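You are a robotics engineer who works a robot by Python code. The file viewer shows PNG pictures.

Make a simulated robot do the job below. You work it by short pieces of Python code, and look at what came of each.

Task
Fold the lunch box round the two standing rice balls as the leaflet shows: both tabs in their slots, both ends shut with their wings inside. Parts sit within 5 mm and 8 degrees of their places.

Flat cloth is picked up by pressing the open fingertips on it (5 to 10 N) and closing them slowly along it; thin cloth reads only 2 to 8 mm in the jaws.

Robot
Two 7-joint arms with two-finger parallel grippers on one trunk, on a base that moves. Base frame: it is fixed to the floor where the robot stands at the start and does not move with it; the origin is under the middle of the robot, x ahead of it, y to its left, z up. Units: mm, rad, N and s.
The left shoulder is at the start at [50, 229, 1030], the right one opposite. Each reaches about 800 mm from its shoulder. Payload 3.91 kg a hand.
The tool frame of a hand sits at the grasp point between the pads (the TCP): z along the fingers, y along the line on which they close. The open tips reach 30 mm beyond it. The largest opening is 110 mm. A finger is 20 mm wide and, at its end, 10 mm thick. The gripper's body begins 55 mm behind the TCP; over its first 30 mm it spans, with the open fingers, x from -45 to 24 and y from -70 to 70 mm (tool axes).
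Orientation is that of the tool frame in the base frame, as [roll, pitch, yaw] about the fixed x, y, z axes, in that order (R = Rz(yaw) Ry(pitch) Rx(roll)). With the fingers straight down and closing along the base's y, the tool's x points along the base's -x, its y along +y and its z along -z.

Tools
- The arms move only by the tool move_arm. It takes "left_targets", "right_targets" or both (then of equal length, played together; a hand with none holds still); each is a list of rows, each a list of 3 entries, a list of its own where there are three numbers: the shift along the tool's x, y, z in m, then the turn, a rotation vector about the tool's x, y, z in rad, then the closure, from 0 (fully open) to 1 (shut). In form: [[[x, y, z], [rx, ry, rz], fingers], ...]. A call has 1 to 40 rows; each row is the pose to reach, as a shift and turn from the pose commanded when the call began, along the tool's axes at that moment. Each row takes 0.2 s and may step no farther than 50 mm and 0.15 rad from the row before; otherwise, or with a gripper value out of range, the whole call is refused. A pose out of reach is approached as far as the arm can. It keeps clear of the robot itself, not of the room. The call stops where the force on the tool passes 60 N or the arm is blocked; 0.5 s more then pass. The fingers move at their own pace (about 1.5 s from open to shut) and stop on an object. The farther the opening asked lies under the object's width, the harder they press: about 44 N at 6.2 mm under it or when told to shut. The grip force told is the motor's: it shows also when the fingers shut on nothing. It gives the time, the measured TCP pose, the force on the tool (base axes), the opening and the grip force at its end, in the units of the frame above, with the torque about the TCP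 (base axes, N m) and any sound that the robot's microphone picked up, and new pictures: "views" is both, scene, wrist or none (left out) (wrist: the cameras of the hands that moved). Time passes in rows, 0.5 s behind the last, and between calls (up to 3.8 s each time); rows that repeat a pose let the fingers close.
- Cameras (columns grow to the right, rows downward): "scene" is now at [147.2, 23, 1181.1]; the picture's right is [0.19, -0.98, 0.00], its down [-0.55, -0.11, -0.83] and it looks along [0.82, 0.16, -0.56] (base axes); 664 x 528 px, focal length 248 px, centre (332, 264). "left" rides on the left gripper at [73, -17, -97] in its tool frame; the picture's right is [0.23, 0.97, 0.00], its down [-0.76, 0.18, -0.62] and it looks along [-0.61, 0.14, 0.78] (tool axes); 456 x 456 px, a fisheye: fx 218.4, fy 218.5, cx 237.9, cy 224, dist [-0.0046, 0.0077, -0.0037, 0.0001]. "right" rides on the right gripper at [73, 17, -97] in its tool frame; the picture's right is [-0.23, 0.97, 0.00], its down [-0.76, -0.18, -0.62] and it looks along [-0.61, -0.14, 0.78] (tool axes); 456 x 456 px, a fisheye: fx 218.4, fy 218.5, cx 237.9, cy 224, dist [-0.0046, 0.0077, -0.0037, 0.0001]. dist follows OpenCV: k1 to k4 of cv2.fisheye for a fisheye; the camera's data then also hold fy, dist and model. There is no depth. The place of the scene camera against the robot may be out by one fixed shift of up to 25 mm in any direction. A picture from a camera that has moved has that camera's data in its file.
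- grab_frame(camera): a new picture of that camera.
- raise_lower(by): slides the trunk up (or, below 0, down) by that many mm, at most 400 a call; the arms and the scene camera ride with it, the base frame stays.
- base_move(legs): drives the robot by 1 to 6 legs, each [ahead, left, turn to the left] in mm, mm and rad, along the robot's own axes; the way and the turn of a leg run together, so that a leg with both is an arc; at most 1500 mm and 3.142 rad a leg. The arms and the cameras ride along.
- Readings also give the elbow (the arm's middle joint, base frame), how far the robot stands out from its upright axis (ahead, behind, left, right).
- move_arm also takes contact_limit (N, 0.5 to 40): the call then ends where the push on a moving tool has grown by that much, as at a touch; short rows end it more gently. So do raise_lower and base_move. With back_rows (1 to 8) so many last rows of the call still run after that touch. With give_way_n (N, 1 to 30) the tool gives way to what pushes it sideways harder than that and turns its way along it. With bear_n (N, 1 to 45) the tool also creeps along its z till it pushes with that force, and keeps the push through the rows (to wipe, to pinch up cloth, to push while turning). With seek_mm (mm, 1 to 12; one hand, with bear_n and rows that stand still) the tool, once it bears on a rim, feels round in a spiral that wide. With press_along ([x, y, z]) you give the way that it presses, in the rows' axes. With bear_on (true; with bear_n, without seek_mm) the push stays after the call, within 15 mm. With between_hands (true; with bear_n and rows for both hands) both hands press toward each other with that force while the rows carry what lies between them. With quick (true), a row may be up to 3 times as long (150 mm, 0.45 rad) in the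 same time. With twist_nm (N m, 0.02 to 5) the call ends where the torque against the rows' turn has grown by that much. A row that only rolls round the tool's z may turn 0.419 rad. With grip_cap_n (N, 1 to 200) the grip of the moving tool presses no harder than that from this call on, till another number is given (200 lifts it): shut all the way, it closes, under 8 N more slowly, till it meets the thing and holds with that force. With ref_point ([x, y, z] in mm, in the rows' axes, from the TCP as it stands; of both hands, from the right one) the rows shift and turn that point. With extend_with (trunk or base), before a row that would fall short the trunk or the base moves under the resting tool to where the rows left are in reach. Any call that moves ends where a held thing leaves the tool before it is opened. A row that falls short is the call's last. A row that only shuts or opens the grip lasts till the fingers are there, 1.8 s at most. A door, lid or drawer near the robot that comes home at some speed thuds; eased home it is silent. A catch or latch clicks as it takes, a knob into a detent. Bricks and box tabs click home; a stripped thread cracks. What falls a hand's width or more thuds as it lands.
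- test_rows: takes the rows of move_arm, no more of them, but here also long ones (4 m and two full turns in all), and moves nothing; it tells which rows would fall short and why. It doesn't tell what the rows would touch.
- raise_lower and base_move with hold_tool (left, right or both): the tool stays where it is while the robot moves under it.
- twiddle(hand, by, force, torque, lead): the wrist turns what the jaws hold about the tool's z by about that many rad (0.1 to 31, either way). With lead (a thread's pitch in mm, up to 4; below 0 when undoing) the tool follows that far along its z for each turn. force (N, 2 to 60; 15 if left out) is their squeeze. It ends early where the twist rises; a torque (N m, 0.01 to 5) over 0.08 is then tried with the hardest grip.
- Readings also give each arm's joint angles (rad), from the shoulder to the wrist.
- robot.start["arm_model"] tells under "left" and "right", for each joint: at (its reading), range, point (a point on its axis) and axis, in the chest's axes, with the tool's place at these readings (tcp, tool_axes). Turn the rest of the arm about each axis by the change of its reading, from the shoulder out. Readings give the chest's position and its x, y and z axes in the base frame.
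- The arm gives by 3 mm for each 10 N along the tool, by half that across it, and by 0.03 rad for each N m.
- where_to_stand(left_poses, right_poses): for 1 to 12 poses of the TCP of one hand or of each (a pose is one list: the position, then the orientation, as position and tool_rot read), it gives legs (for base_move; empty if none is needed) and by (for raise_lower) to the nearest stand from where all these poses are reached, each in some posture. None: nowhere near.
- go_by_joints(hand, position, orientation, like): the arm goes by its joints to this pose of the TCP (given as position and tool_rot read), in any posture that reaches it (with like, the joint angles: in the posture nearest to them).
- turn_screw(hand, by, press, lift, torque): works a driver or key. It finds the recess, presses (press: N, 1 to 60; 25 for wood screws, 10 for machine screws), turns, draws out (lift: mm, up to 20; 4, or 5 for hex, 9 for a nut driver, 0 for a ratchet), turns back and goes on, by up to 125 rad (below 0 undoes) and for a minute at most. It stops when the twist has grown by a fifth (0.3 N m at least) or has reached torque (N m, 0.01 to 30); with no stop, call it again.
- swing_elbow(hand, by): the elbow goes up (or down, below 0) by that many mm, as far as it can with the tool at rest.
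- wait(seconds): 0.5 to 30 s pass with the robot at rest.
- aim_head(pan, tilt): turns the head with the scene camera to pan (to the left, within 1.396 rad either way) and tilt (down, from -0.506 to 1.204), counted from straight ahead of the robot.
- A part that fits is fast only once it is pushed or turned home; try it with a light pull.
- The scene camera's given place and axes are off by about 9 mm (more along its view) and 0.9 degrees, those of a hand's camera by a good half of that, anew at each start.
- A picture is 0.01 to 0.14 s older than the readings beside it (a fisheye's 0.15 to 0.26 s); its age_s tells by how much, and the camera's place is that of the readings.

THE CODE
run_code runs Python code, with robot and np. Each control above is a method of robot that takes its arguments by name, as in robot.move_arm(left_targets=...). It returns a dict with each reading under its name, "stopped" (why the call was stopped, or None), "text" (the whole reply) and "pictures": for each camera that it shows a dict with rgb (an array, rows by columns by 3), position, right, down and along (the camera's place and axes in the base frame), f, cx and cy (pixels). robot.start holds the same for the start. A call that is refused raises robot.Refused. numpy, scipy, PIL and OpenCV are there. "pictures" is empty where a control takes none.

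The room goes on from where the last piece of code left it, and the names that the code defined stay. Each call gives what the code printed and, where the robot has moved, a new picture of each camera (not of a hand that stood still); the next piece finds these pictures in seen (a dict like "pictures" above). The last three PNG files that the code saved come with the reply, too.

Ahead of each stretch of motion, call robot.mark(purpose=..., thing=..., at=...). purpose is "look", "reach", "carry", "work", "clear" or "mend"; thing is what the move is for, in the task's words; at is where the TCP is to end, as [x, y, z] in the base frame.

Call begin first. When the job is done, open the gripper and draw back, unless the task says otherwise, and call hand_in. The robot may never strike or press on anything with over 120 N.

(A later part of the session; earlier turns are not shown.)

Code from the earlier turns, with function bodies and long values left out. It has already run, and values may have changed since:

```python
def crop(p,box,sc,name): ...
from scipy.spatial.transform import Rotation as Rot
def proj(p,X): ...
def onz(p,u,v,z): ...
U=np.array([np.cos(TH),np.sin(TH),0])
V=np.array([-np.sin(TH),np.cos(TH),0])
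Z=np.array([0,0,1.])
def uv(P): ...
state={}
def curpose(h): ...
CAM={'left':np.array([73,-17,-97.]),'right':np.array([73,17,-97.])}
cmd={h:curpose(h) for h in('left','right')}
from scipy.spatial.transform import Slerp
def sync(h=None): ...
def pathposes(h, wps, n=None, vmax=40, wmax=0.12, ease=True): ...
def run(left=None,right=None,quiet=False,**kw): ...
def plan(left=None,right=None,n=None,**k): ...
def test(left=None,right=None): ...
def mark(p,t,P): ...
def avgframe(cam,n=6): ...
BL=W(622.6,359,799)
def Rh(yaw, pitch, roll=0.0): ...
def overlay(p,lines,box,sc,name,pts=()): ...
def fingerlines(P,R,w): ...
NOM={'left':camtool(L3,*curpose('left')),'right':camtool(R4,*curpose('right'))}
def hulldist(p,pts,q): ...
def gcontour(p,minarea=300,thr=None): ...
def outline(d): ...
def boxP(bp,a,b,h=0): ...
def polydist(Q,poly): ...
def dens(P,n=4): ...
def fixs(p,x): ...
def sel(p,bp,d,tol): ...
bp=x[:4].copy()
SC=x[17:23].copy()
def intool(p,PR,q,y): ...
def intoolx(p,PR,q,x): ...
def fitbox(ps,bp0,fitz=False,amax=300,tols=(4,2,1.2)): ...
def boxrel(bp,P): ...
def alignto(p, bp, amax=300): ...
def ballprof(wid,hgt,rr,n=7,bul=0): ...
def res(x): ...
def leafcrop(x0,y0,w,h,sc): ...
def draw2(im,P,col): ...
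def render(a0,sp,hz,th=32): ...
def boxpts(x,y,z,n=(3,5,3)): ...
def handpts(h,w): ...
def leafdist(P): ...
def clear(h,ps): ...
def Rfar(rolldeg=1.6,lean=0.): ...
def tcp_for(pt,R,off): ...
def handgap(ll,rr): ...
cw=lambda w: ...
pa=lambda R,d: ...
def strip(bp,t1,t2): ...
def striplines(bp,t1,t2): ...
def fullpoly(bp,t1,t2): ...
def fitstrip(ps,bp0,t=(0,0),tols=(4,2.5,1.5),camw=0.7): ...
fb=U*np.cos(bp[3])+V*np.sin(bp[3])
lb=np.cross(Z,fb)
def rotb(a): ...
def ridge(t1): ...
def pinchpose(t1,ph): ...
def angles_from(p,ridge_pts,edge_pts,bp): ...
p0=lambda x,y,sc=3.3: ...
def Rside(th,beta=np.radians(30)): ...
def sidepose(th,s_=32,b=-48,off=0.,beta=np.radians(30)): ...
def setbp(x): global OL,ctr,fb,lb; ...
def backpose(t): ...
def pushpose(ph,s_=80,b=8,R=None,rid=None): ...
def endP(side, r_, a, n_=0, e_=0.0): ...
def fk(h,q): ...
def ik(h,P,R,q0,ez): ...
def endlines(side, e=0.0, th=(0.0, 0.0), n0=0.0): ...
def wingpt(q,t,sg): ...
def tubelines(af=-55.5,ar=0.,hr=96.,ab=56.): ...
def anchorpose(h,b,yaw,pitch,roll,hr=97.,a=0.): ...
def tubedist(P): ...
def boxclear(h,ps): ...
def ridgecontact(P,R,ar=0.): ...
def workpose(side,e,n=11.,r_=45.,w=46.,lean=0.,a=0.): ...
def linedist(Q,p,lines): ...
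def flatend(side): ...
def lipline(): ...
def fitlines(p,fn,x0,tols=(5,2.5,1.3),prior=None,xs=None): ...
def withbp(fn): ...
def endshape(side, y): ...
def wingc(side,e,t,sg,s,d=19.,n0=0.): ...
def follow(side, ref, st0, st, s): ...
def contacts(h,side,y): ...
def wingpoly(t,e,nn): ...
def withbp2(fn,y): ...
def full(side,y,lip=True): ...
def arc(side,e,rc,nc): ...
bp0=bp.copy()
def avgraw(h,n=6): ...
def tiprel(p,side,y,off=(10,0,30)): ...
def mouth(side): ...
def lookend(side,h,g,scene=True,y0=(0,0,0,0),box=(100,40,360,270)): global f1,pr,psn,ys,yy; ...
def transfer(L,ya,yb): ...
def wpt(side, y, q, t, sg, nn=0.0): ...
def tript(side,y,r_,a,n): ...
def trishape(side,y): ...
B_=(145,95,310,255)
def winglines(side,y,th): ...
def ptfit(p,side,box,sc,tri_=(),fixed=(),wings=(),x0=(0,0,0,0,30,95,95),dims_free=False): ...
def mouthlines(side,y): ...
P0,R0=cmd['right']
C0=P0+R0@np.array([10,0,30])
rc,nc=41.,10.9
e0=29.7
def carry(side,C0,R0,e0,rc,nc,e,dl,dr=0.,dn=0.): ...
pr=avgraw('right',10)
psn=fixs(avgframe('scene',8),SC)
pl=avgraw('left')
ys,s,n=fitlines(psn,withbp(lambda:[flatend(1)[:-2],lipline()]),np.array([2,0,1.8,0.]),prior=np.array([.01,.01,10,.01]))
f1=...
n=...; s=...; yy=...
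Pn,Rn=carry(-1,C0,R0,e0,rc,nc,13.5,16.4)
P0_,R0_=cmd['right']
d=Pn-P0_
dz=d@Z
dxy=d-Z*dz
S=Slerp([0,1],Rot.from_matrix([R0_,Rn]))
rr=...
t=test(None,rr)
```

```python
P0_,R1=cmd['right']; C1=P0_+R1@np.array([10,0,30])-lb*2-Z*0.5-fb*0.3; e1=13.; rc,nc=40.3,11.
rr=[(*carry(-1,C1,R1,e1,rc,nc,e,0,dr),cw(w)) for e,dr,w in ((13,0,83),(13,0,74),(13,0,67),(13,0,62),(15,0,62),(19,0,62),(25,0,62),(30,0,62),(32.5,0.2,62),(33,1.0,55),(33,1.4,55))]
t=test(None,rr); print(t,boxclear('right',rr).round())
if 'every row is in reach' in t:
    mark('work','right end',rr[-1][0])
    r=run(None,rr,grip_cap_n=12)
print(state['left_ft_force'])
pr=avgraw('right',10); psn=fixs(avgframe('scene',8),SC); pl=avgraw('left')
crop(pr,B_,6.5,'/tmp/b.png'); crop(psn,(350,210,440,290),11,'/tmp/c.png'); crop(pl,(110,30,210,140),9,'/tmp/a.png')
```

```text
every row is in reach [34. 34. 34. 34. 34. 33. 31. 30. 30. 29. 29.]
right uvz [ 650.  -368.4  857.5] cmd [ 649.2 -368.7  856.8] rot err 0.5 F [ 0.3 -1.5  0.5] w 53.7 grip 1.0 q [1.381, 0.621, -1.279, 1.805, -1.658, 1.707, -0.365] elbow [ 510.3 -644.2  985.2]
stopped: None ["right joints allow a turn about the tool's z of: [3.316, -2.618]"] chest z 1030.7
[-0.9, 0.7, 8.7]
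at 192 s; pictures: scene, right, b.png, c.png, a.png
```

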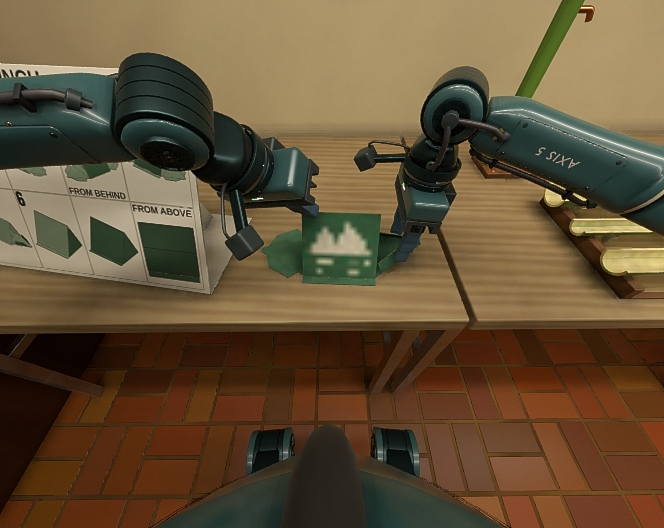

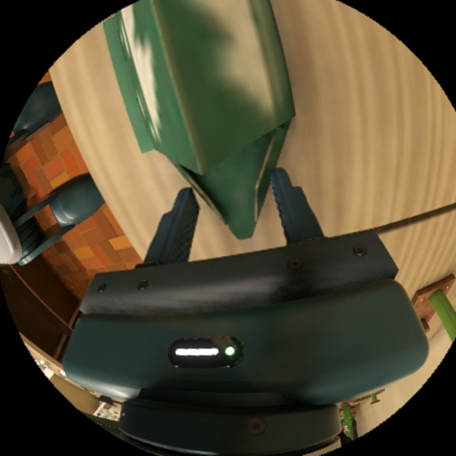

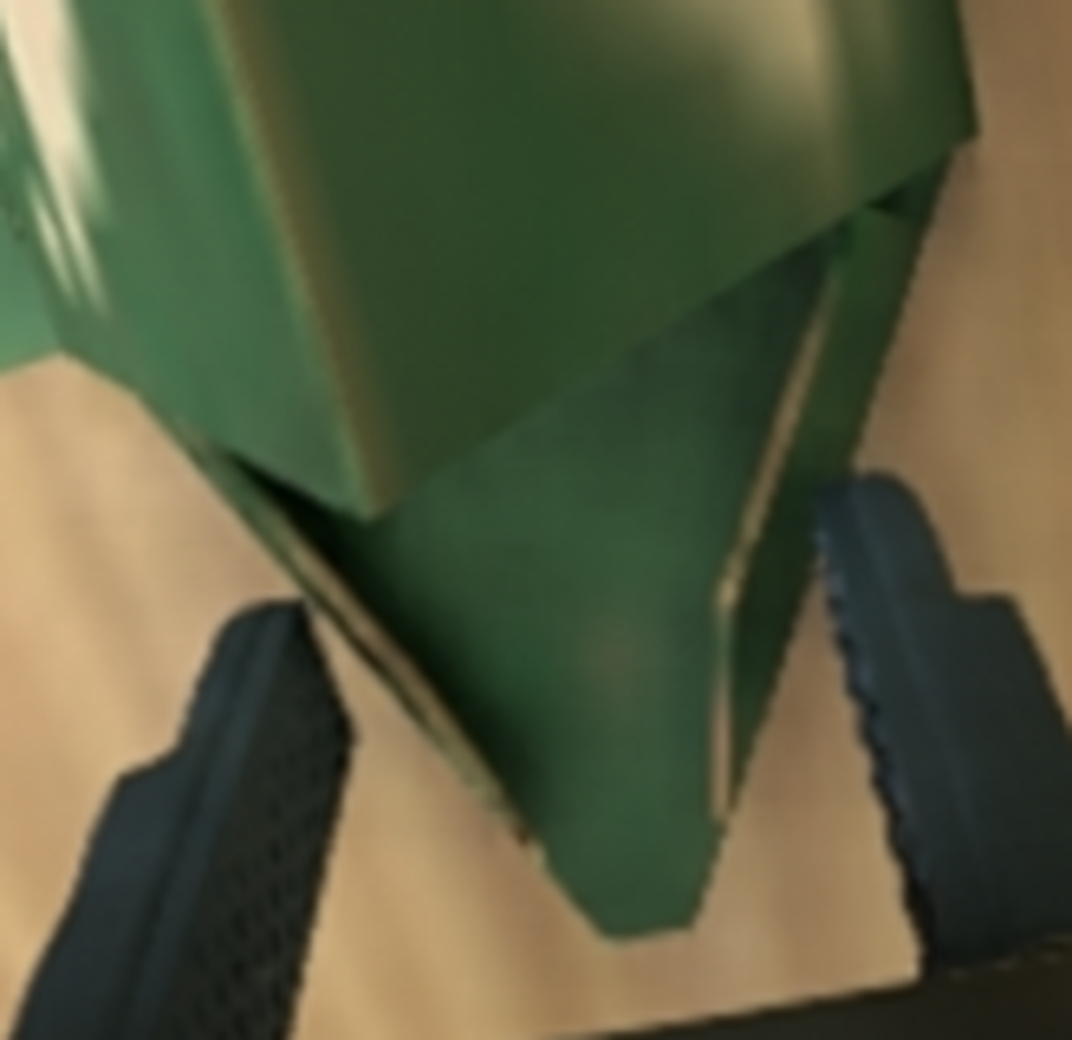

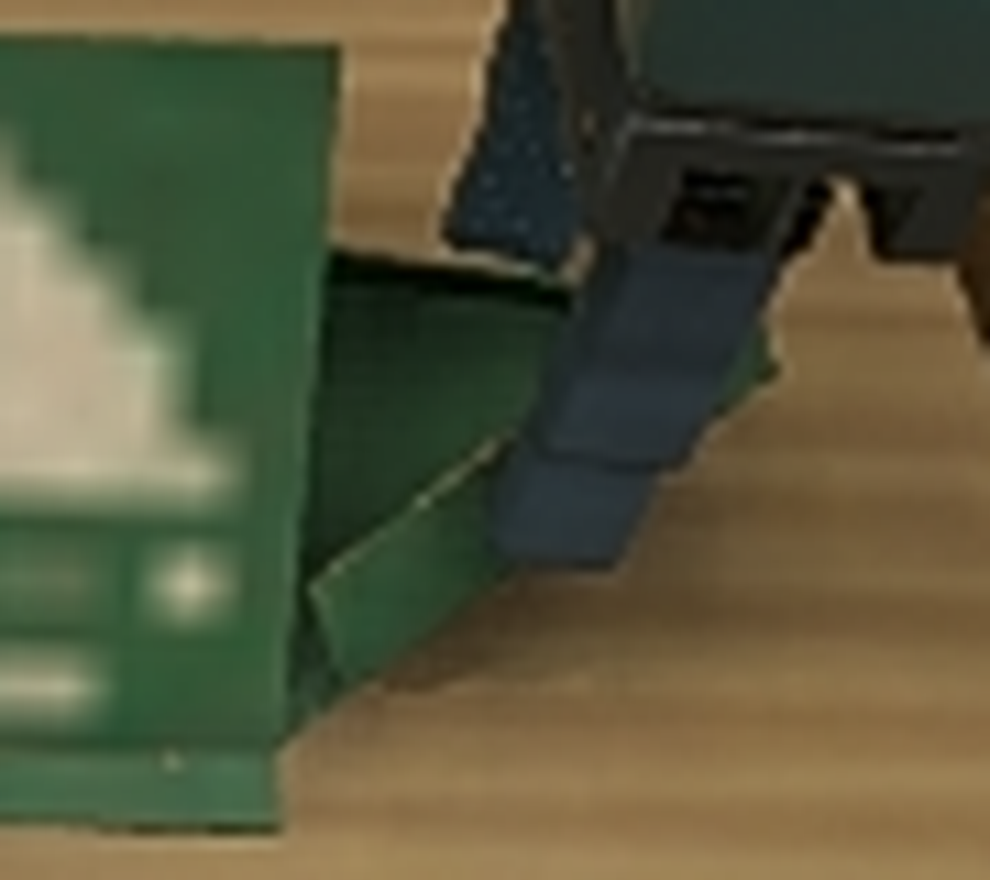

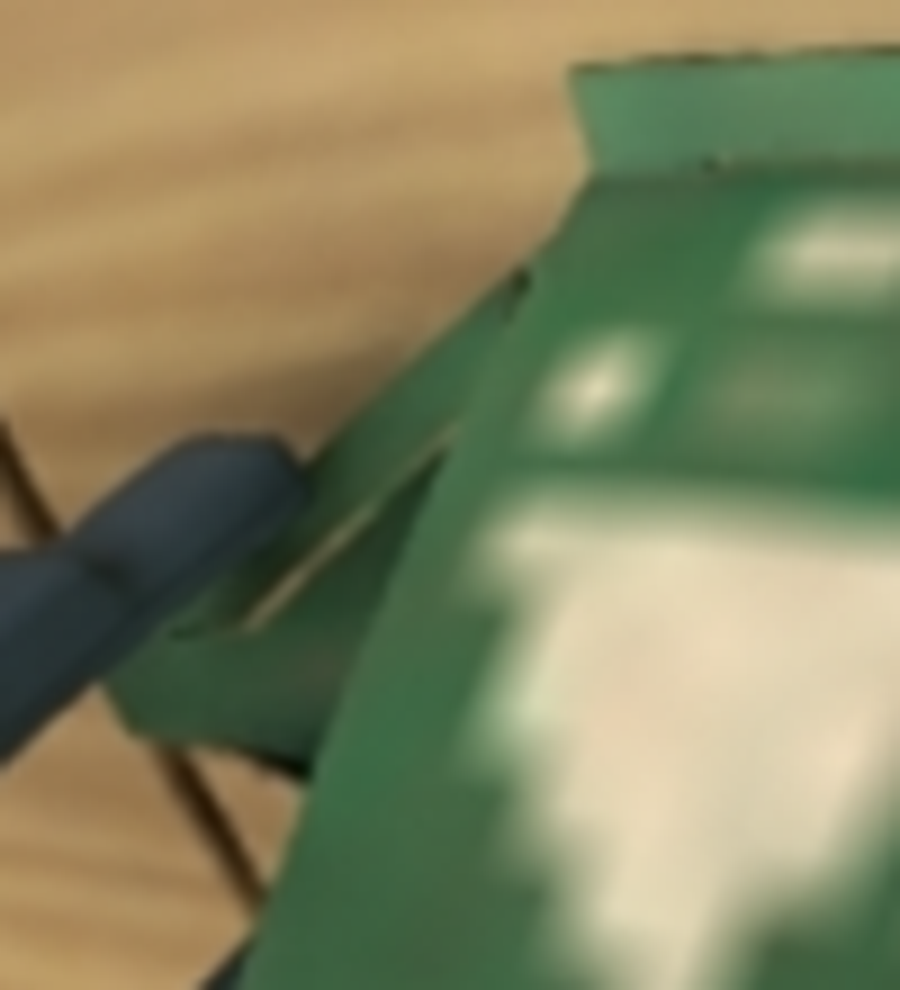

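```python
def edgefit(p,side,y,sg,rng=np.arange(85,135,0.5)):
    # angle at which the model's free edge lies best on the tan cut edge
    from scipy.ndimage import map_coordinates
    im=p['rgb'].astype(float); g=im[...,0]-im[...,1]*0.6; out=[]
    for t in rng:
        A,B,C=[wpt(side,y,q,t,sg) for q in ((60,26.7),(39.3,63.4),(10.3,74.6))]
        q=proj(p,np.r_[np.linspace(A,B,30)[14:],np.linspace(B,C,20)[:8]]); out.append(map_coordinates(g,[q[:,1],q[:,0]],order=1).mean())
    return np.array(out),rng
y7=ptfit(pr,-1,B_,6.5,tri_=[((84.7,-4.4,1),(607,940)),((84.7,4.4,1),(692,928))],fixed=[((-56.5,-61.4,0),(60,352)),((56.3,-61.4,-0.5),(979,135)),((0,-61.4,95.8),(378,516))],
  wings=[(1,(39.3,63.4),(725,595)),(1,(10.3,74.6),(722,825)),(1,(46.5,12),(915,222)),(-1,(10.3,74.6),(537,845))],x0=(0,0,0,0,30,110,110))
for sg in(-1,1):
    o_,g_=edgefit(pr,-1,y7,sg,np.arange(103,135,0.5)); print(sg,g_[o_.argmax()],o_[::4].round())
    y7[5 if sg<0 else 6]=g_[o_.argmax()]
overlay(pr,trishape(-1,y7)+winglines(-1,y7,{-1:y7[5],1:y7[6]})+mouthlines(-1,y7),B_,6.5,'/tmp/a.png')
ys,s,n=fitlines(psn,withbp(lambda:[flatend(1)[:-2],lipline()]),np.array([2,0,1.8,0.]),prior=np.array([.01,.01,10,.01]))
yS=np.r_[ys,y7[4:]]
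overlay(psn,trishape(-1,yS)+winglines(-1,yS,{-1:y7[5],1:y7[6]})+mouthlines(-1,yS),(350,210,440,290),11,'/tmp/c.png');
```

```text
[ -0.4  -2.3  -1.4  -0.   28.2 110.  111.1] res [[0.5, -0.2], [-0.9, -0.5], [1.7, -0.4], [-0.5, -0.9], [-1.0, -1.2], [0.0, -0.1], [-0.3, 0.3], [0.6, 1.9], [1.1, 2.4]] {'a': -0.1, 'x': 28.2, 'h': 31.8, 'r': 39.9, 'n': 14.7, 'lean': 4.3, 'yaxis': [-0.2, 0.2]}
-1 107.0 [31. 39. 45. 39. 23.  8.  0. -2. -3. -2. -1. -0.  1.  1.  2.  3.]
1 110.5 [ 4. 10. 23. 37. 40. 30. 18. 10.  6.  5.  5.  4.  4.  4.  4.  5.]
at 192 s; pictures: a.png, c.png
```

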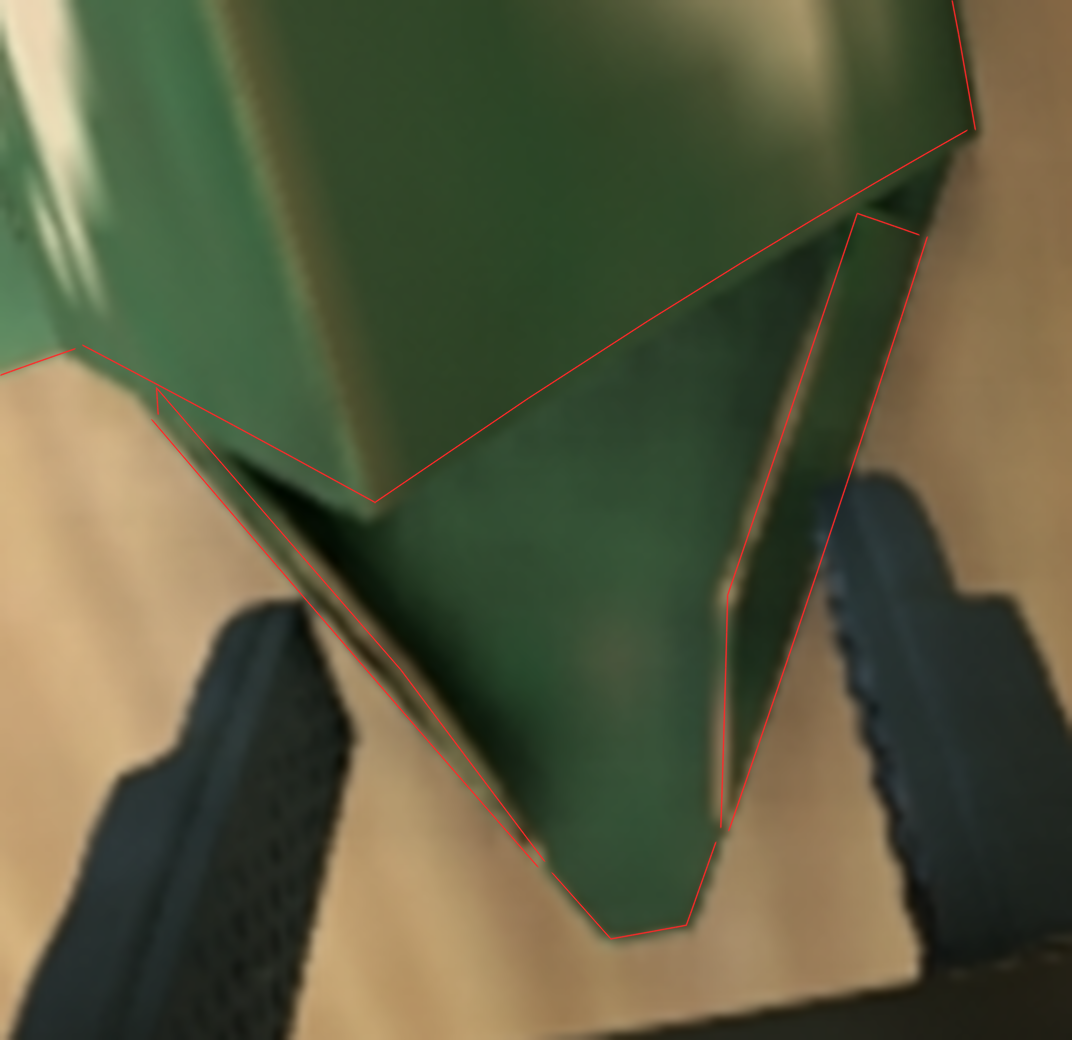

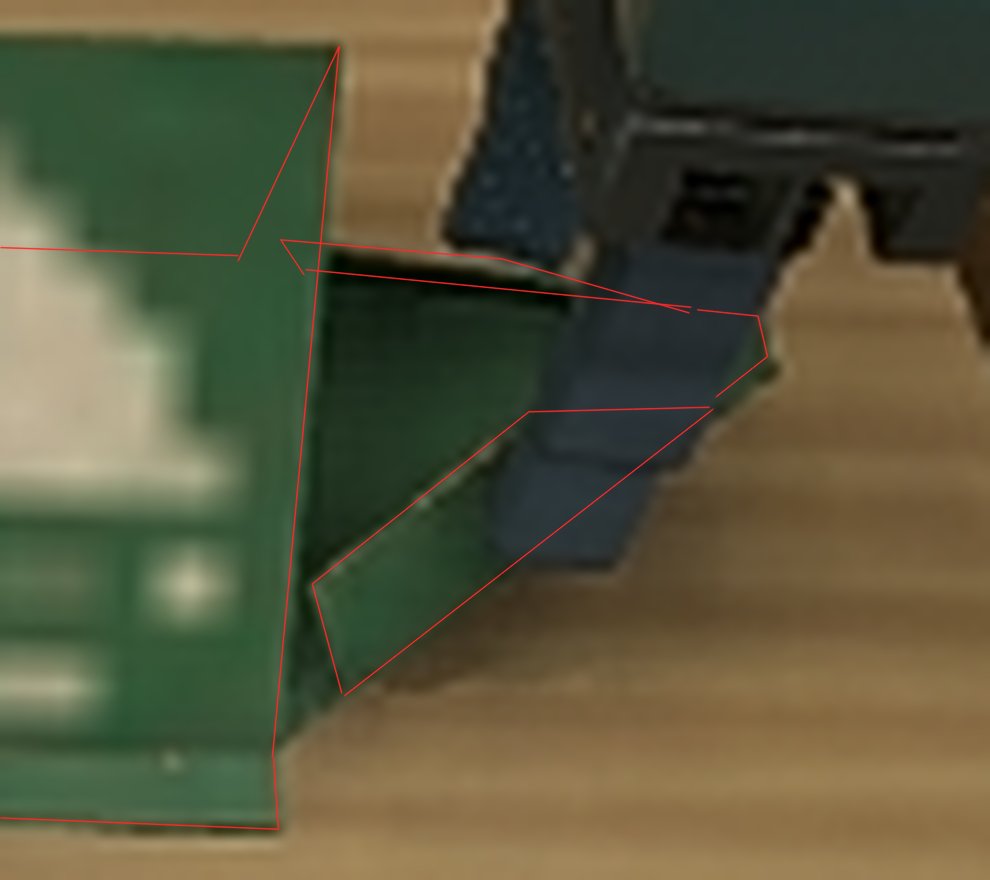

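```python
P0_,R1=cmd['right']; C1=P0_+R1@np.array([10,0,30])+fb*0.0; e1=27.8; rc,nc=39.,14.5
rr=[]
for e,dr,da,w in ((30,0,0.2,55),(33,0,0.4,55),(35,0.3,0.5,51),(35.5,0.9,0.5,51)):
    P,R=carry(-1,C1,R1,e1,rc,nc,e,0,dr); rr.append((P+fb*da,R,cw(w)))
t=test(None,rr); print(t,boxclear('right',rr).round())
if 'every row is in reach' in t:
    mark('work','right end',rr[-1][0])
    r=run(None,rr,grip_cap_n=12)
print(state['left_ft_force'])
pr=avgraw('right',10); psn=fixs(avgframe('scene',8),SC); pl=avgraw('left')
crop(pr,B_,6.5,'/tmp/b.png'); crop(psn,(350,210,440,290),11,'/tmp/c.png'); crop(pl,(110,30,210,140),9,'/tmp/a.png')
```

```text
every row is in reach [28. 28. 26. 26.]
right uvz [ 649.3 -362.9  859.8] cmd [ 649.9 -363.5  859.7] rot err 0.4 F [0.2 1.  0.6] w 49.3 grip 0.3 q [1.388, 0.604, -1.279, 1.791, -1.651, 1.716, -0.36] elbow [ 515.9 -637.5  989.2]
stopped: None ["right joints allow a turn about the tool's z of: [3.316, -2.618]"] chest z 1030.7
[-0.5, 0.8, 9.5]
at 194 s; pictures: scene, right, b.png, c.png, a.png
```

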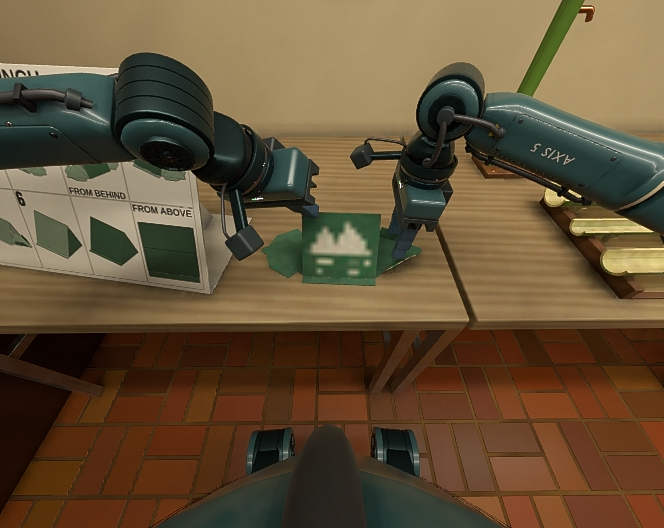

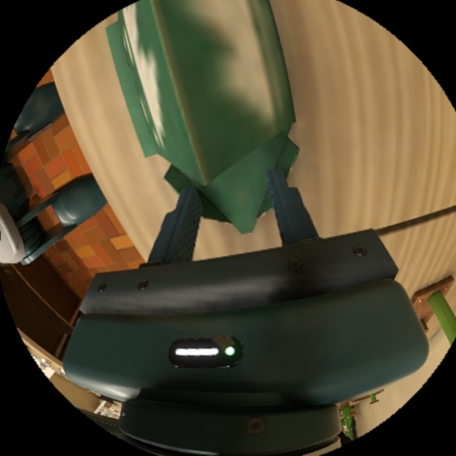

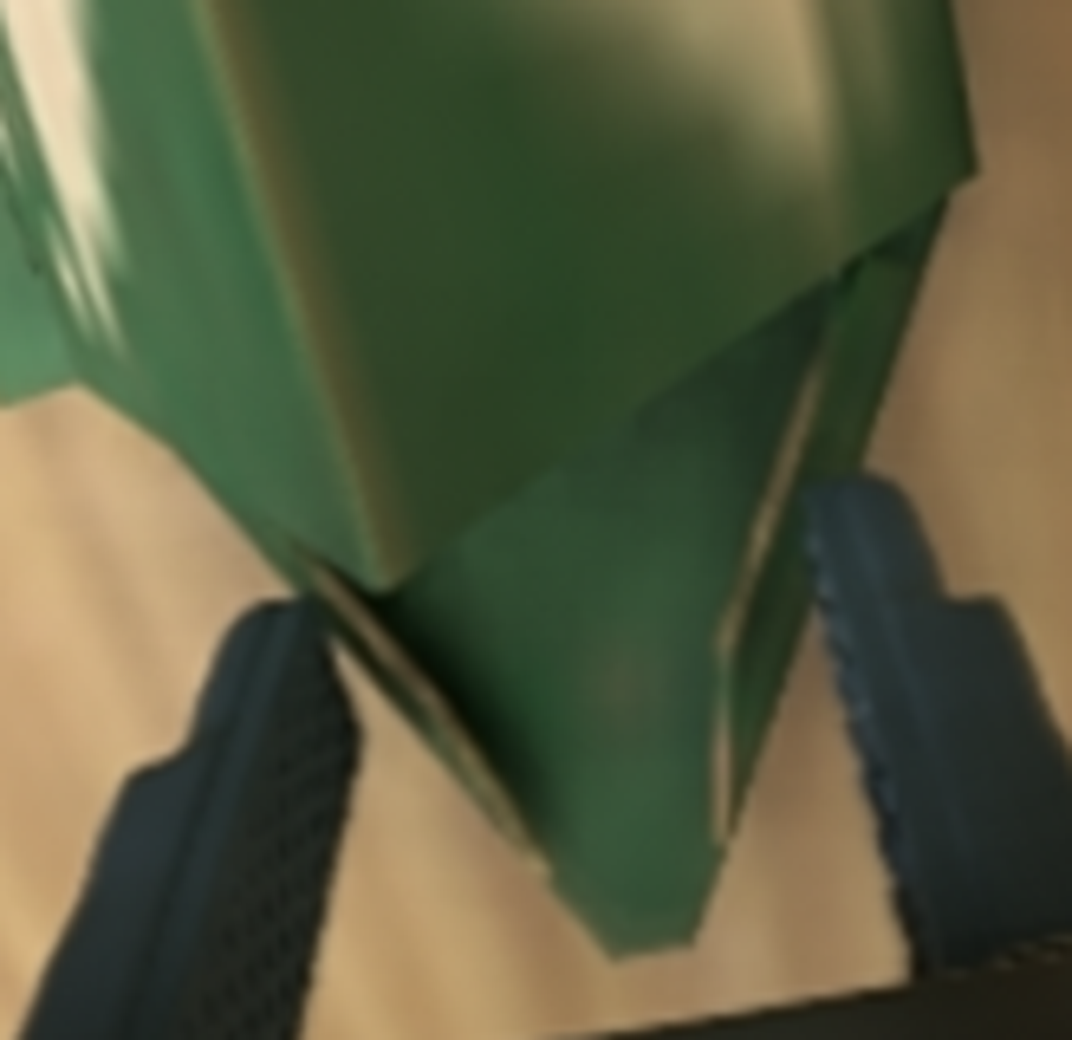

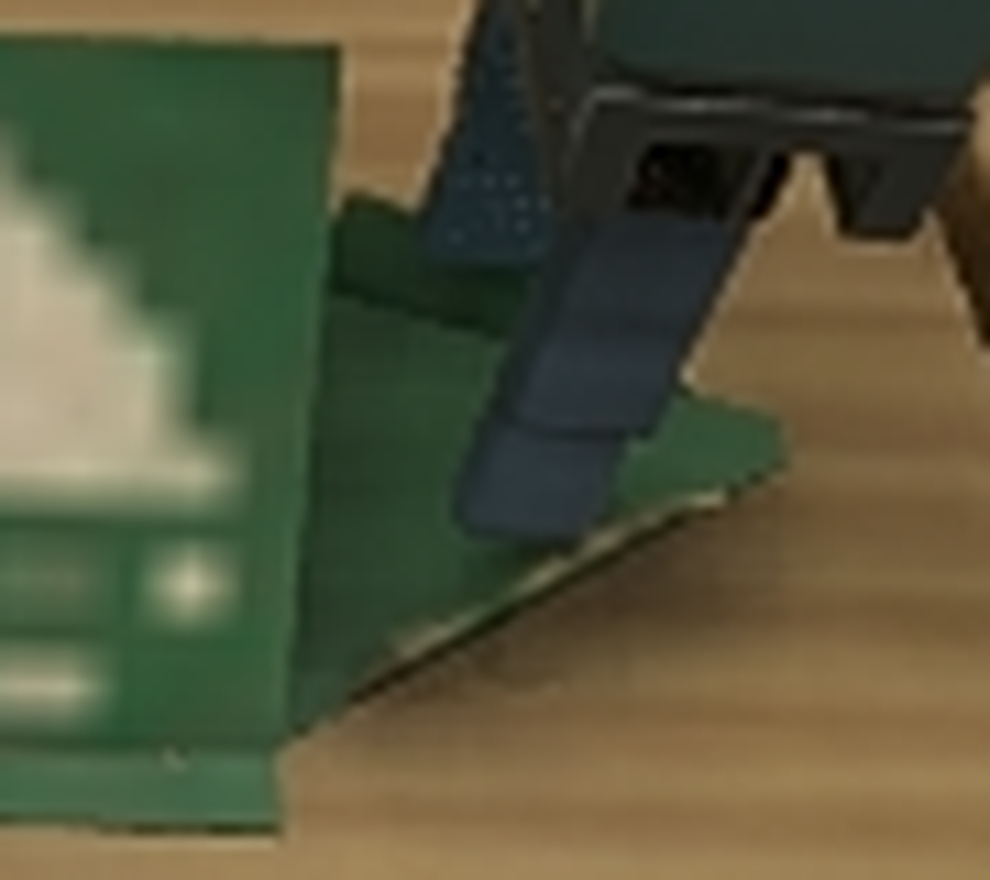

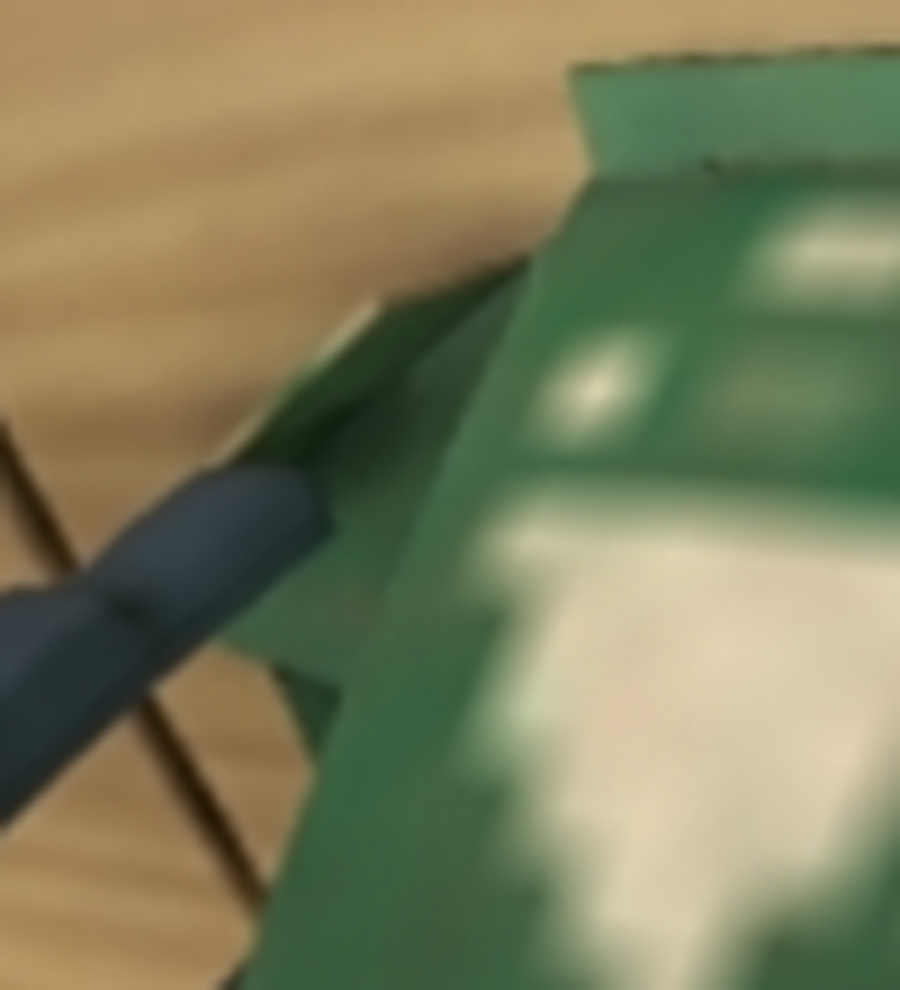

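```python
from scipy.spatial import cKDTree
def surf(lo,hi,step=5.):
    n=[max(2,int(np.ceil((b-a)/step))+1) for a,b in zip(lo,hi)]; G=np.stack(np.meshgrid(*[np.linspace(a,b,k) for a,b,k in zip(lo,hi,n)],indexing='ij'),-1).reshape(-1,3)
    return G[(np.isclose(G,lo)|np.isclose(G,hi)).any(1)]
_hp={}
def hp(h,w):
    k=(h,round(w))
    if k not in _hp:
        P=[]
        for s_ in(-1,1):
            for t,z0,z1 in((10,2,30),(15,-55,2)):
                y=sorted((s_*w/2,s_*(w/2+t))); P.append(surf((-10,y[0],z0),(10,y[1],z1),4))
        P+=[surf((-45,-70,-85),(24,70,-55)),surf((-48,-72,-125),(32,72,-85),6)]
        a=np.linspace(0,2*np.pi,40,endpoint=False)
        P+=[np.c_[r*np.cos(a),r*np.sin(a),np.full(40,z)] for z in np.arange(-130,-245,-8) for r in [np.interp(-z,[125,140,165,190,215,240],[42,45,50,60,55,35])]]
        t,M=NOM[h]; P+=[CAM[h]+surf((-20,-20,-32),(20,20,3),5)@M]
        P+=[np.linspace(CAM[h]-M[2]*25,np.array([30,0,-150.]),12)]
        _hp[k]=np.concatenate(P)
    return _hp[k]
def gap2(l,r_):
    A=l[0]+hp('left',110*(1-l[2]))@l[1].T; B=r_[0]+hp('right',110*(1-r_[2]))@r_[1].T
    return cKDTree(A).query(B)[0].min()
def tablegap(h,p):
    A=p[0]+hp(h,110*(1-p[2]))@p[1].T; u=A@U; dz=A[:,2]-799
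    return np.where(u>508,dz,np.hypot(508-u,np.maximum(dz,0))).min()
def Spose(side,e,yaw,pitch,roll,rs=70.,atip=2.):
    # shut fingers from the front; the tip's nearest point touches the end's outer face at radius rs
    R=Rh(bp[3]+np.radians(yaw),np.radians(90-pitch)); R=R@Rot.from_rotvec([0,0,np.pi]).as_matrix()   # camera up
    R=R@Rot.from_rotvec([0,0,np.radians(roll)]).as_matrix()
    e=np.radians(e); nrm=-side*lb*np.sin(e)+Z*np.cos(e); rad=side*lb*np.cos(e)+Z*np.sin(e)
    C=np.array([(x,y,z) for x in(-10,10) for y in(-10,10) for z in(30,22)],float)@R.T
    c=C[np.argmax(C@nrm)]; tipc=R@np.array([0,0,30.])
    P=endP(side,rs,0,-2,e)-c; P=P+fb*(atip-boxrel(bp,P+tipc)[0])
    return P,R,1.
print(np.array([fb,lb,Z])@Spose(-1,30,0,16,0)[1])
Pp={e:workpose(-1,np.radians(e),10,41,w,lean=np.radians(l)) for e,w,l in((30,62,4),(40,50,2),(52,52,0))}
for yaw in(-15,0,15,30):
  for pitch in(14,20,26):
    for roll in(0,15):
        S=[Spose(-1,e,yaw,pitch,roll) for e in Pp]
        print(yaw,pitch,roll,'hands',[round(gap2(s,Pp[e])) for s,e in zip(S,Pp)],'table',round(tablegap('left',S[0])),'box',round(tubedist(S[-1][0]+hp('left',0)[::5]@S[-1][1].T).min()))
```

```text
[[ 0.3  0.   1. ]
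 [ 0.  -1.  -0. ]
 [ 1.   0.  -0.3]]
-15 14 0 hands [2, 1, 1] table -1 box 22
-15 14 15 hands [1, 1, 1] table -19 box 24
-15 20 0 hands [0, 1, 0] table 8 box 28
-15 20 15 hands [1, 1, 0] table -9 box 25
-15 26 0 hands [0, 1, 1] table 12 box 30
-15 26 15 hands [0, 1, 1] table 1 box 26
0 14 0 hands [5, 5, 2] table -1 box 39
0 14 15 hands [2, 1, 1] table -19 box 36
0 20 0 hands [2, 1, 2] table 8 box 40
0 20 15 hands [1, 1, 1] table -9 box 36
0 26 0 hands [1, 0, 1] table 12 box 40
0 26 15 hands [1, 1, 1] table 1 box 36
15 14 0 hands [11, 10, 10] table -1 box 47
15 14 15 hands [9, 7, 6] table -19 box 43
15 20 0 hands [2, 1, 2] table 8 box 45
15 20 15 hands [1, 2, 2] table -9 box 41
15 26 0 hands [1, 1, 1] table 12 box 45
15 26 15 hands [1, 1, 1] table 1 box 42
30 14 0 hands [12, 13, 14] table 1 box 50
30 14 15 hands [11, 11, 12] table -17 box 45
30 20 0 hands [2, 2, 2] table 8 box 50
30 20 15 hands [2, 2, 1] table -9 box 46
30 26 0 hands [1, 1, 2] table 12 box 50
30 26 15 hands [1, 1, 1] table 1 box 47
at 194 s; pictures: none, as the robot has not moved
```

```python
psn=fixs(avgframe('scene',6),SC); crop(psn,(440,90,664,340),4.5,'/tmp/c.png')
for q in ((541,203),(620,298),(664,299),(548,208),(600,262)):
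    print(q,[uv(onz(psn,*q,z)).round() for z in (799,830,860)])
def Spose(side,e,az,pitch,rs=66.,atip=0.,w=0.):
    # shut fingers from outside; az turns the wrist toward the robot; camera up
    R=Rh(bp[3]-side*np.radians(90-az),np.radians(90-pitch))@Rot.from_rotvec([0,0,np.pi]).as_matrix()
    e=np.radians(e); nrm=-side*lb*np.sin(e)+Z*np.cos(e)
    C=np.array([(x,y,30) for x in(-9,9) for y in(-9,9)],float)@R.T
    c=C[np.argmax(C@nrm)]; top=R@np.array([9,0,30.])
    P=endP(side,rs,0,-1,e)-Z-c; P=P+fb*(atip-boxrel(bp,P+(top+c)/2)[0])
    return P,R,cw(w)
def Ppose(side,e,n,r_,w,lean=0.,out=False):
    P,R,c=workpose(side,np.radians(e),n,r_,w,np.radians(lean))
    if out: R=R@Rot.from_rotvec([0,0,np.pi]).as_matrix()
    return P,R,c
for out in(False,True):
  Pp={e:Ppose(-1,e,10,41,w,l,out) for e,w,l in((30,62,2),(40,50,0),(55,52,0))}
  for az in(20,35,50):
    for pitch in(20,25,30):
        S=[Spose(-1,e,az,pitch) for e in Pp]
        print(out,az,pitch,'hands',[round(gap2(Pp[e],s)) for s,e in zip(S,Pp)],'table',round(tablegap('right',S[0])),'wrist',uv(S[0][0]-190*S[0][1][:,2]).round())
```

```text
(541, 203) [array([ 805., -721.,  799.]), array([ 765., -679.,  830.]), array([ 726., -638.,  860.])]
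(620, 298) [array([ 559., -718.,  799.]), array([ 540., -677.,  830.]), array([ 523., -636.,  860.])]
(664, 299) [array([ 557., -788.,  799.]), array([ 538., -740.,  830.]), array([ 521., -694.,  860.])]
(548, 208) [array([ 787., -727.,  799.]), array([ 749., -684.,  830.]), array([ 711., -643.,  860.])]
(600, 262) [array([ 634., -737.,  799.]), array([ 609., -694.,  830.]), array([ 585., -652.,  860.])]
False 20 20 hands [22, 17, 16] table 10 wrist [ 574. -581.  897.]
False 20 25 hands [22, 17, 16] table 14 wrist [ 577. -574.  915.]
False 20 30 hands [21, 17, 16] table 15 wrist [ 580. -567.  933.]
False 35 20 hands [25, 20, 19] table 10 wrist [ 526. -555.  897.]
False 35 25 hands [25, 20, 19] table 14 wrist [ 530. -550.  915.]
False 35 30 hands [16, 20, 15] table 15 wrist [ 535. -544.  933.]
False 50 20 hands [19, 18, 15] table 10 wrist [ 487. -518.  897.]
False 50 25 hands [15, 18, 15] table 14 wrist [ 492. -514.  915.]
False 50 30 hands [8, 12, 9] table 15 wrist [ 498. -509.  933.]
True 20 20 hands [4, 6, 1] table 10 wrist [ 574. -581.  897.]
True 20 25 hands [1, 1, 1] table 14 wrist [ 577. -574.  915.]
True 20 30 hands [1, 1, 1] table 15 wrist [ 580. -567.  933.]
True 35 20 hands [17, 19, 15] table 10 wrist [ 526. -555.  897.]
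True 35 25 hands [7, 8, 7] table 14 wrist [ 530. -550.  915.]
True 35 30 hands [1, 3, 1] table 15 wrist [ 535. -544.  933.]
True 50 20 hands [19, 18, 15] table 10 wrist [ 487. -518.  897.]
True 50 25 hands [19, 18, 15] table 14 wrist [ 492. -514.  915.]
True 50 30 hands [18, 17, 14] table 15 wrist [ 498. -509.  933.]
at 194 s; pictures: c.png
```

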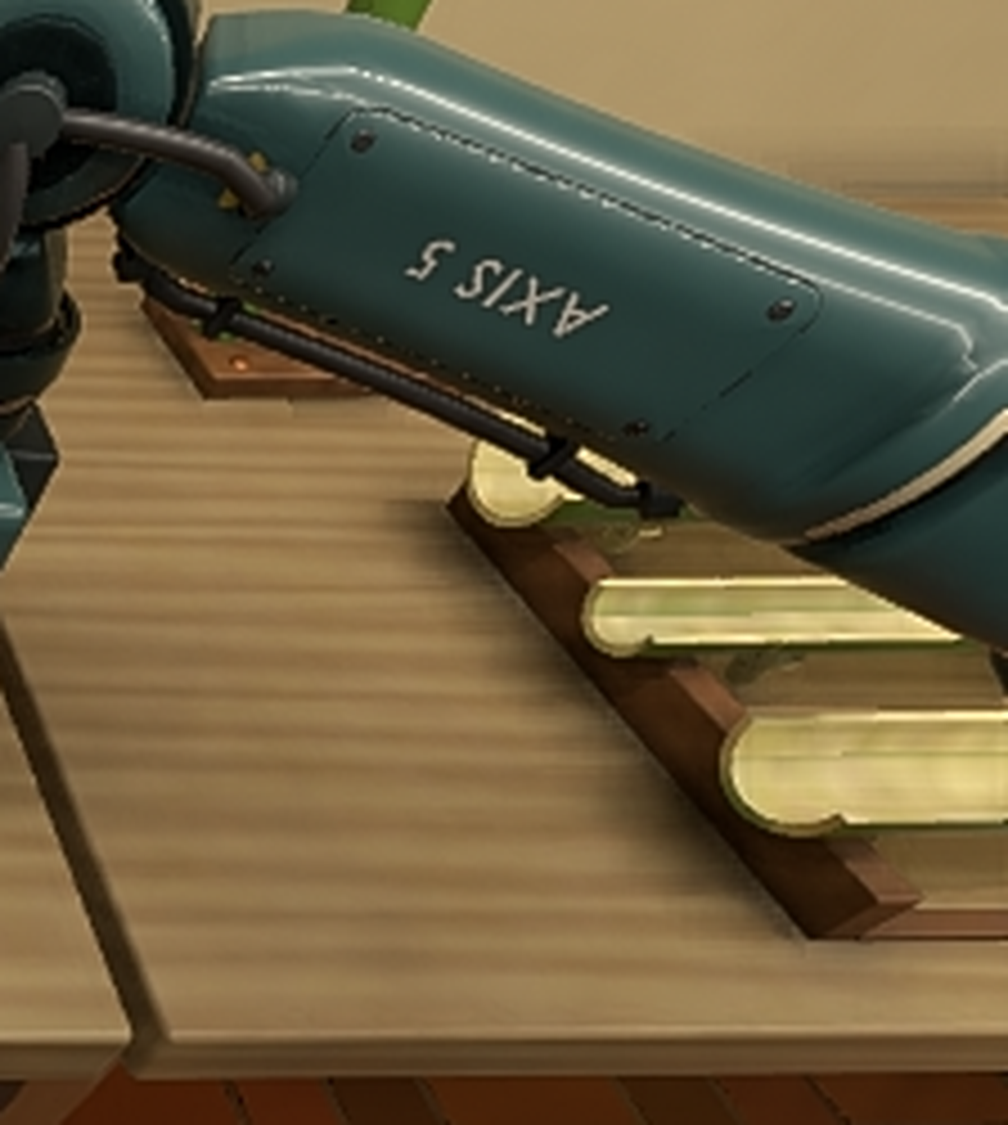

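```python
sync()
ys,s,n=fitlines(psn,withbp(lambda:[flatend(1)[:-2],lipline()]),np.array([2,0,1.8,0.]),prior=np.array([.01,.01,10,.01])); print(ys,bp0,bp)
PL,RL=cmd['left']; PR,RR=cmd['right']
bpS=bp0+np.array([0.5,-1.0,0,np.radians(-0.3)]); setbp(bpS)
S30=Spose(-1,30,35,23); print(boxrel(bp,S30[0]+30*S30[1][:,2]))
Sb=(S30[0]-lb*40-fb*20+Z*2,S30[1],1.)
sl=lambda A,B,t:Slerp([0,1],Rot.from_matrix([A,B]))(t).as_matrix()
wr=[(PR-lb*22+Z*12,sl(RR,Sb[1],0.12),cw(35)),(boxP(bp,-22,-172,68),sl(RR,Sb[1],0.6),1.),Sb]
bpL=bp0+np.array([1.5,-0.5,1.5,np.radians(-0.4)]); setbp(bpL)
PP=Ppose(-1,14,24,41,93,2)
wl=[(PL+Z*22-lb*8,sl(RL,PP[1],0.08),1.),(boxP(bp,-8,-10,165),sl(RL,PP[1],0.5),cw(20)),(boxP(bp,0,-98,128),sl(RL,PP[1],0.92),cw(70)),PP]
ll,rr=plan(wl,wr,wmax=0.13,vmax=36); 
n=len(ll); rr=pathposes('right',wr,n=n-2,wmax=0.13); rr+=[rr[-1]]*2
print(n,test(ll,rr)); print([round(gap2(a,b)) for a,b in zip(ll,rr)],clear('left',ll).round(),boxclear('left',ll).round(),boxclear('right',rr).round(),[round(tablegap('right',p)) for p in rr],sep='\n')
```

```text
[ 2.3 -0.4  1.8 -0.7] [ 655.2 -264.4  799.4   -0. ] [ 655.2 -264.4  799.4   -0. ]
[   1.7 -127.1   22.8]
15 every row is in reach
Traceback (most recent call last):
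  File "code122", line 15, in <module>
    print(n,test(ll,rr)); print([round(gap2(a,b)) for a,b in zip(ll,rr)],clear('left',ll).round(),boxclear('left',ll).round(),boxclear('right',rr).round(),[round(tablegap('right',p)) for p in rr],sep='\n')
                                                                         ~~~~~^^^^^^^^^^^
  File "code35", line 19, in clear
    return np.array([leafdist(P+handpts(h,110*(1-c))@R.T).min() for P,R,c in ps])
                     ~~~~~~~~^^^^^^^^^^^^^^^^^^^^^^^^^^^^
  File "code35", line 13, in leafdist
    d=P-BL; a=d@n; b=d@e; z=P[:,2]-799
              ~^~
ValueError: matmul: Input operand 1 does not have enough dimensions (has 0, gufunc core with signature (n?,k),(k,m?)->(n?,m?) requires 1)
at 194 s; pictures: scene
```

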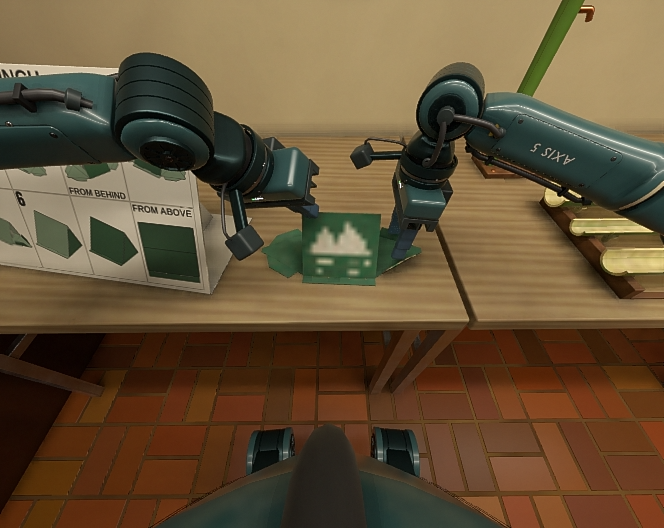

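```python
import linecache
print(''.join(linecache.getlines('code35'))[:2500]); print(BL,uv(BL))
```

```text
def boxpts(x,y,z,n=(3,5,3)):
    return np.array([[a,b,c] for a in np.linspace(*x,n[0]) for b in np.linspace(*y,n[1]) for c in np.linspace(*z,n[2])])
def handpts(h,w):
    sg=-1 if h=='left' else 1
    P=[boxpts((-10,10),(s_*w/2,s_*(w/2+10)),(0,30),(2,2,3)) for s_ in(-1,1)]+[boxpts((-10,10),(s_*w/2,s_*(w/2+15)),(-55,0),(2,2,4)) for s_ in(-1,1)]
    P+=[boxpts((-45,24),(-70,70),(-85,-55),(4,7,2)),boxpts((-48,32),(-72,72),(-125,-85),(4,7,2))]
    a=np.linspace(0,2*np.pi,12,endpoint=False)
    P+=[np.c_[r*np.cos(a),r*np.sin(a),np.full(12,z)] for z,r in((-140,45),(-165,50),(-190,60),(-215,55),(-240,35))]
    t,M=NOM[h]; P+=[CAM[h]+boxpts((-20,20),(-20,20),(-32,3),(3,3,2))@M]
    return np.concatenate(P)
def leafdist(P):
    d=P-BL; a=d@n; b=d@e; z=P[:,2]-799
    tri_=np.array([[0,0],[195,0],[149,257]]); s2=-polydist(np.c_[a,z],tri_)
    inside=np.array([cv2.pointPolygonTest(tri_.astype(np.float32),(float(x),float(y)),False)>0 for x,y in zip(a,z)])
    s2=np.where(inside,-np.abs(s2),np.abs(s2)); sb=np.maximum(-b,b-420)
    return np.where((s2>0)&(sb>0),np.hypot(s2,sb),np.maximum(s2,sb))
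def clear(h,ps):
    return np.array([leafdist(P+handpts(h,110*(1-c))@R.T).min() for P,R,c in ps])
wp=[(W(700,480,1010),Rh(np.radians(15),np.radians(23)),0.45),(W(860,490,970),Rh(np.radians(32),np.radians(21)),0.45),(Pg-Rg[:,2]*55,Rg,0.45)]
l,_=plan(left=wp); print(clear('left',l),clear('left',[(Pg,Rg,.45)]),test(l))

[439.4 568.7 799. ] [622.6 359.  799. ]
at 194 s; pictures: none, as the robot has not moved
```

```python
for q in ((211,293.5),(251.5,217.5),(0,268.5)): print(q,uv(onz(psn,*q,799)).round())
BR=onz(psn,211,293.5,799); LE=(BL-BR)/np.linalg.norm(BL-BR); LN=np.cross(LE,Z); print(uv(BR),LN@U,LN@V)
def leafdist(P):
    d=P-BR; a=d@LN; b=d@LE; z=P[:,2]-799
    T=np.array([[0,0],[195,0],[149,257]]); s2=np.abs(polydist(np.c_[a,z],T))
    inside=(z>0)&(z<a*257/149)&(z<(195-a)*257/46); s2=np.where(inside,-s2,s2); sb=np.maximum(-b,b-441)
    return np.where((s2>0)&(sb>0),np.hypot(s2,sb),np.maximum(s2,sb))
overlay(psn,[[BR+LN*195,BR,BR+LN*149+Z*257,BR+LN*195],[BR,BL]],(0,0,330,330),3,'/tmp/c.png')
print([round(gap2(a,b)) for a,b in zip(ll,rr)],clear('left',ll).round(),boxclear('left',ll).round(),boxclear('right',rr).round(),[round(tablegap('right',p)) for p in rr],sep='\n')
print([boxrel(bp,p[0]+30*p[1][:,2]).round().tolist() for p in rr])
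```

```text
(211, 293.5) [570. -51. 799.]
(251.5, 217.5) [759. -80. 799.]
(0, 268.5) [624. 342. 799.]
[570.3 -50.5 799. ] 0.9919507671956482 -0.12662415038200536
[48, 54, 57, 62, 69, 77, 84, 87, 84, 79, 75, 75, 66, 51, 48]
[ 58.  67.  75.  80.  88.  98. 112. 135. 161. 171. 183. 191. 195. 198. 200.]
[11. 16. 21. 26. 30. 33. 34. 33. 29. 28. 32. 37. 38. 36. 31.]
[32. 40. 47. 55. 64. 72. 79. 84. 89. 92. 95. 96. 97. 97. 97.]
[36, 40, 40, 39, 39, 39, 39, 38, 35, 30, 25, 20, 16, 16, 16]
[[-1.0, -104.0, 35.0], [-1.0, -113.0, 41.0], [-3.0, -121.0, 42.0], [-6.0, -129.0, 42.0], [-9.0, -138.0, 43.0], [-11.0, -145.0, 43.0], [-13.0, -152.0, 44.0], [-14.0, -156.0, 44.0], [-16.0, -160.0, 42.0], [-17.0, -163.0, 37.0], [-18.0, -166.0, 32.0], [-19.0, -167.0, 27.0], [-19.0, -168.0, 23.0], [-19.0, -168.0, 23.0], [-19.0, -168.0, 23.0]]
at 194 s; pictures: c.png
```

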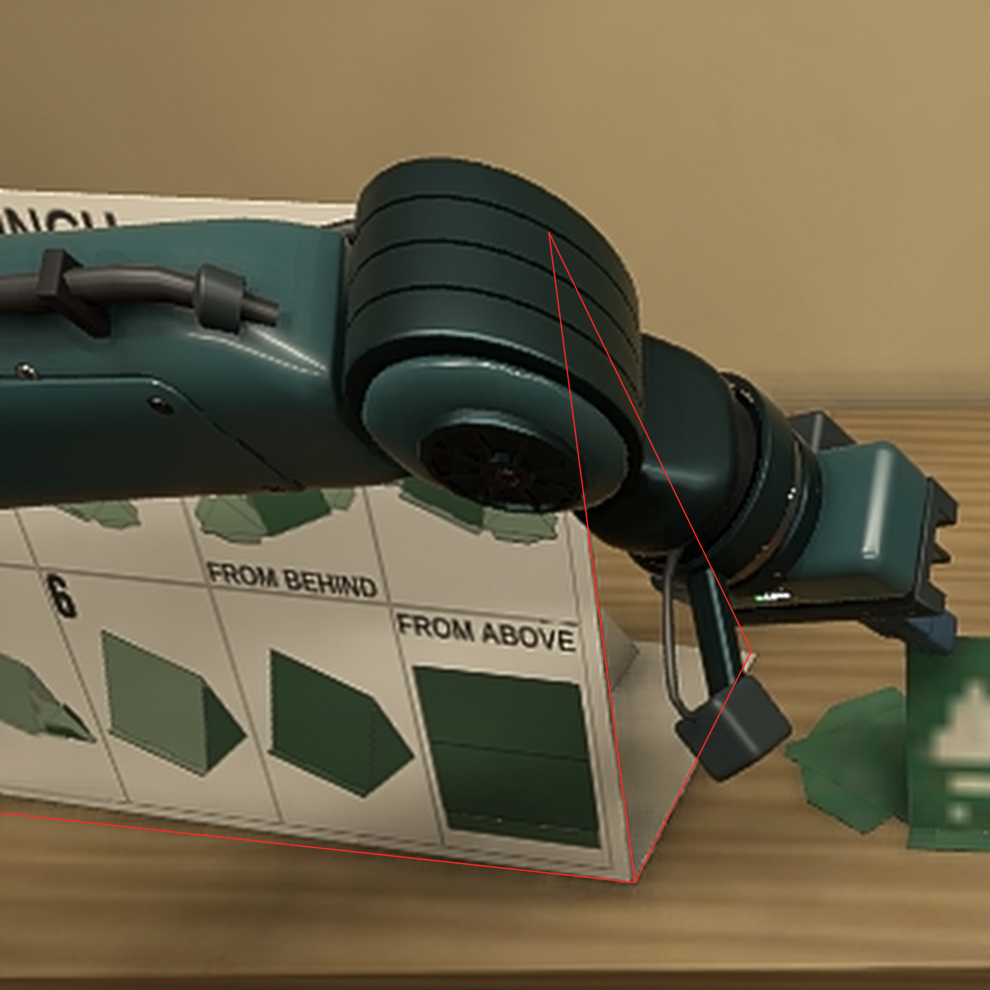

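```python
mark('mend','right end',rr[-1][0])
r=run(ll,rr,grip_cap_n=200)
setbp(bpL); bp0=bp.copy()
lookend(-1,'left',(14,64,62),y0=(0,0,0,0))
```

```text
left uvz [ 648.7 -371.1  857.5] cmd [ 651.5 -371.2  863.7] rot err 0.7 F [ 0.8 -0.2 -0.6] w 93.5 grip 0.1 q [1.703, -0.185, -1.707, 1.122, 1.756, -1.522, -0.337] elbow [ 547.2  -97.  1068.2]
right uvz [ 614.6 -453.8  835.2] cmd [ 612.6 -453.3  836. ] rot err 0.4 F [-0.1 -0.9 -0.4] w 0.2 grip 33.6 q [0.625, 1.45, -1.044, 2.225, -1.253, 0.173, -0.698] elbow [ 295.8 -785.7  992.2]
stopped: None ["left joints allow a turn about the tool's z of: [2.618, -3.491]", "right joints allow a turn about the tool's z of: [5.76, -2.443]"] chest z 1032.0
hand [-2.4 -2.5 -4.8  0.1 12.3 64.9 63.2] 0.51 761 {'a': -1.1, 'x': 32.6, 'h': 30.8, 'r': 38.4, 'n': 23.1, 'lean': 2.3, 'yaxis': [0.1, -0.7]}
at 197 s; pictures: scene, right, left, b.png, c.png
```

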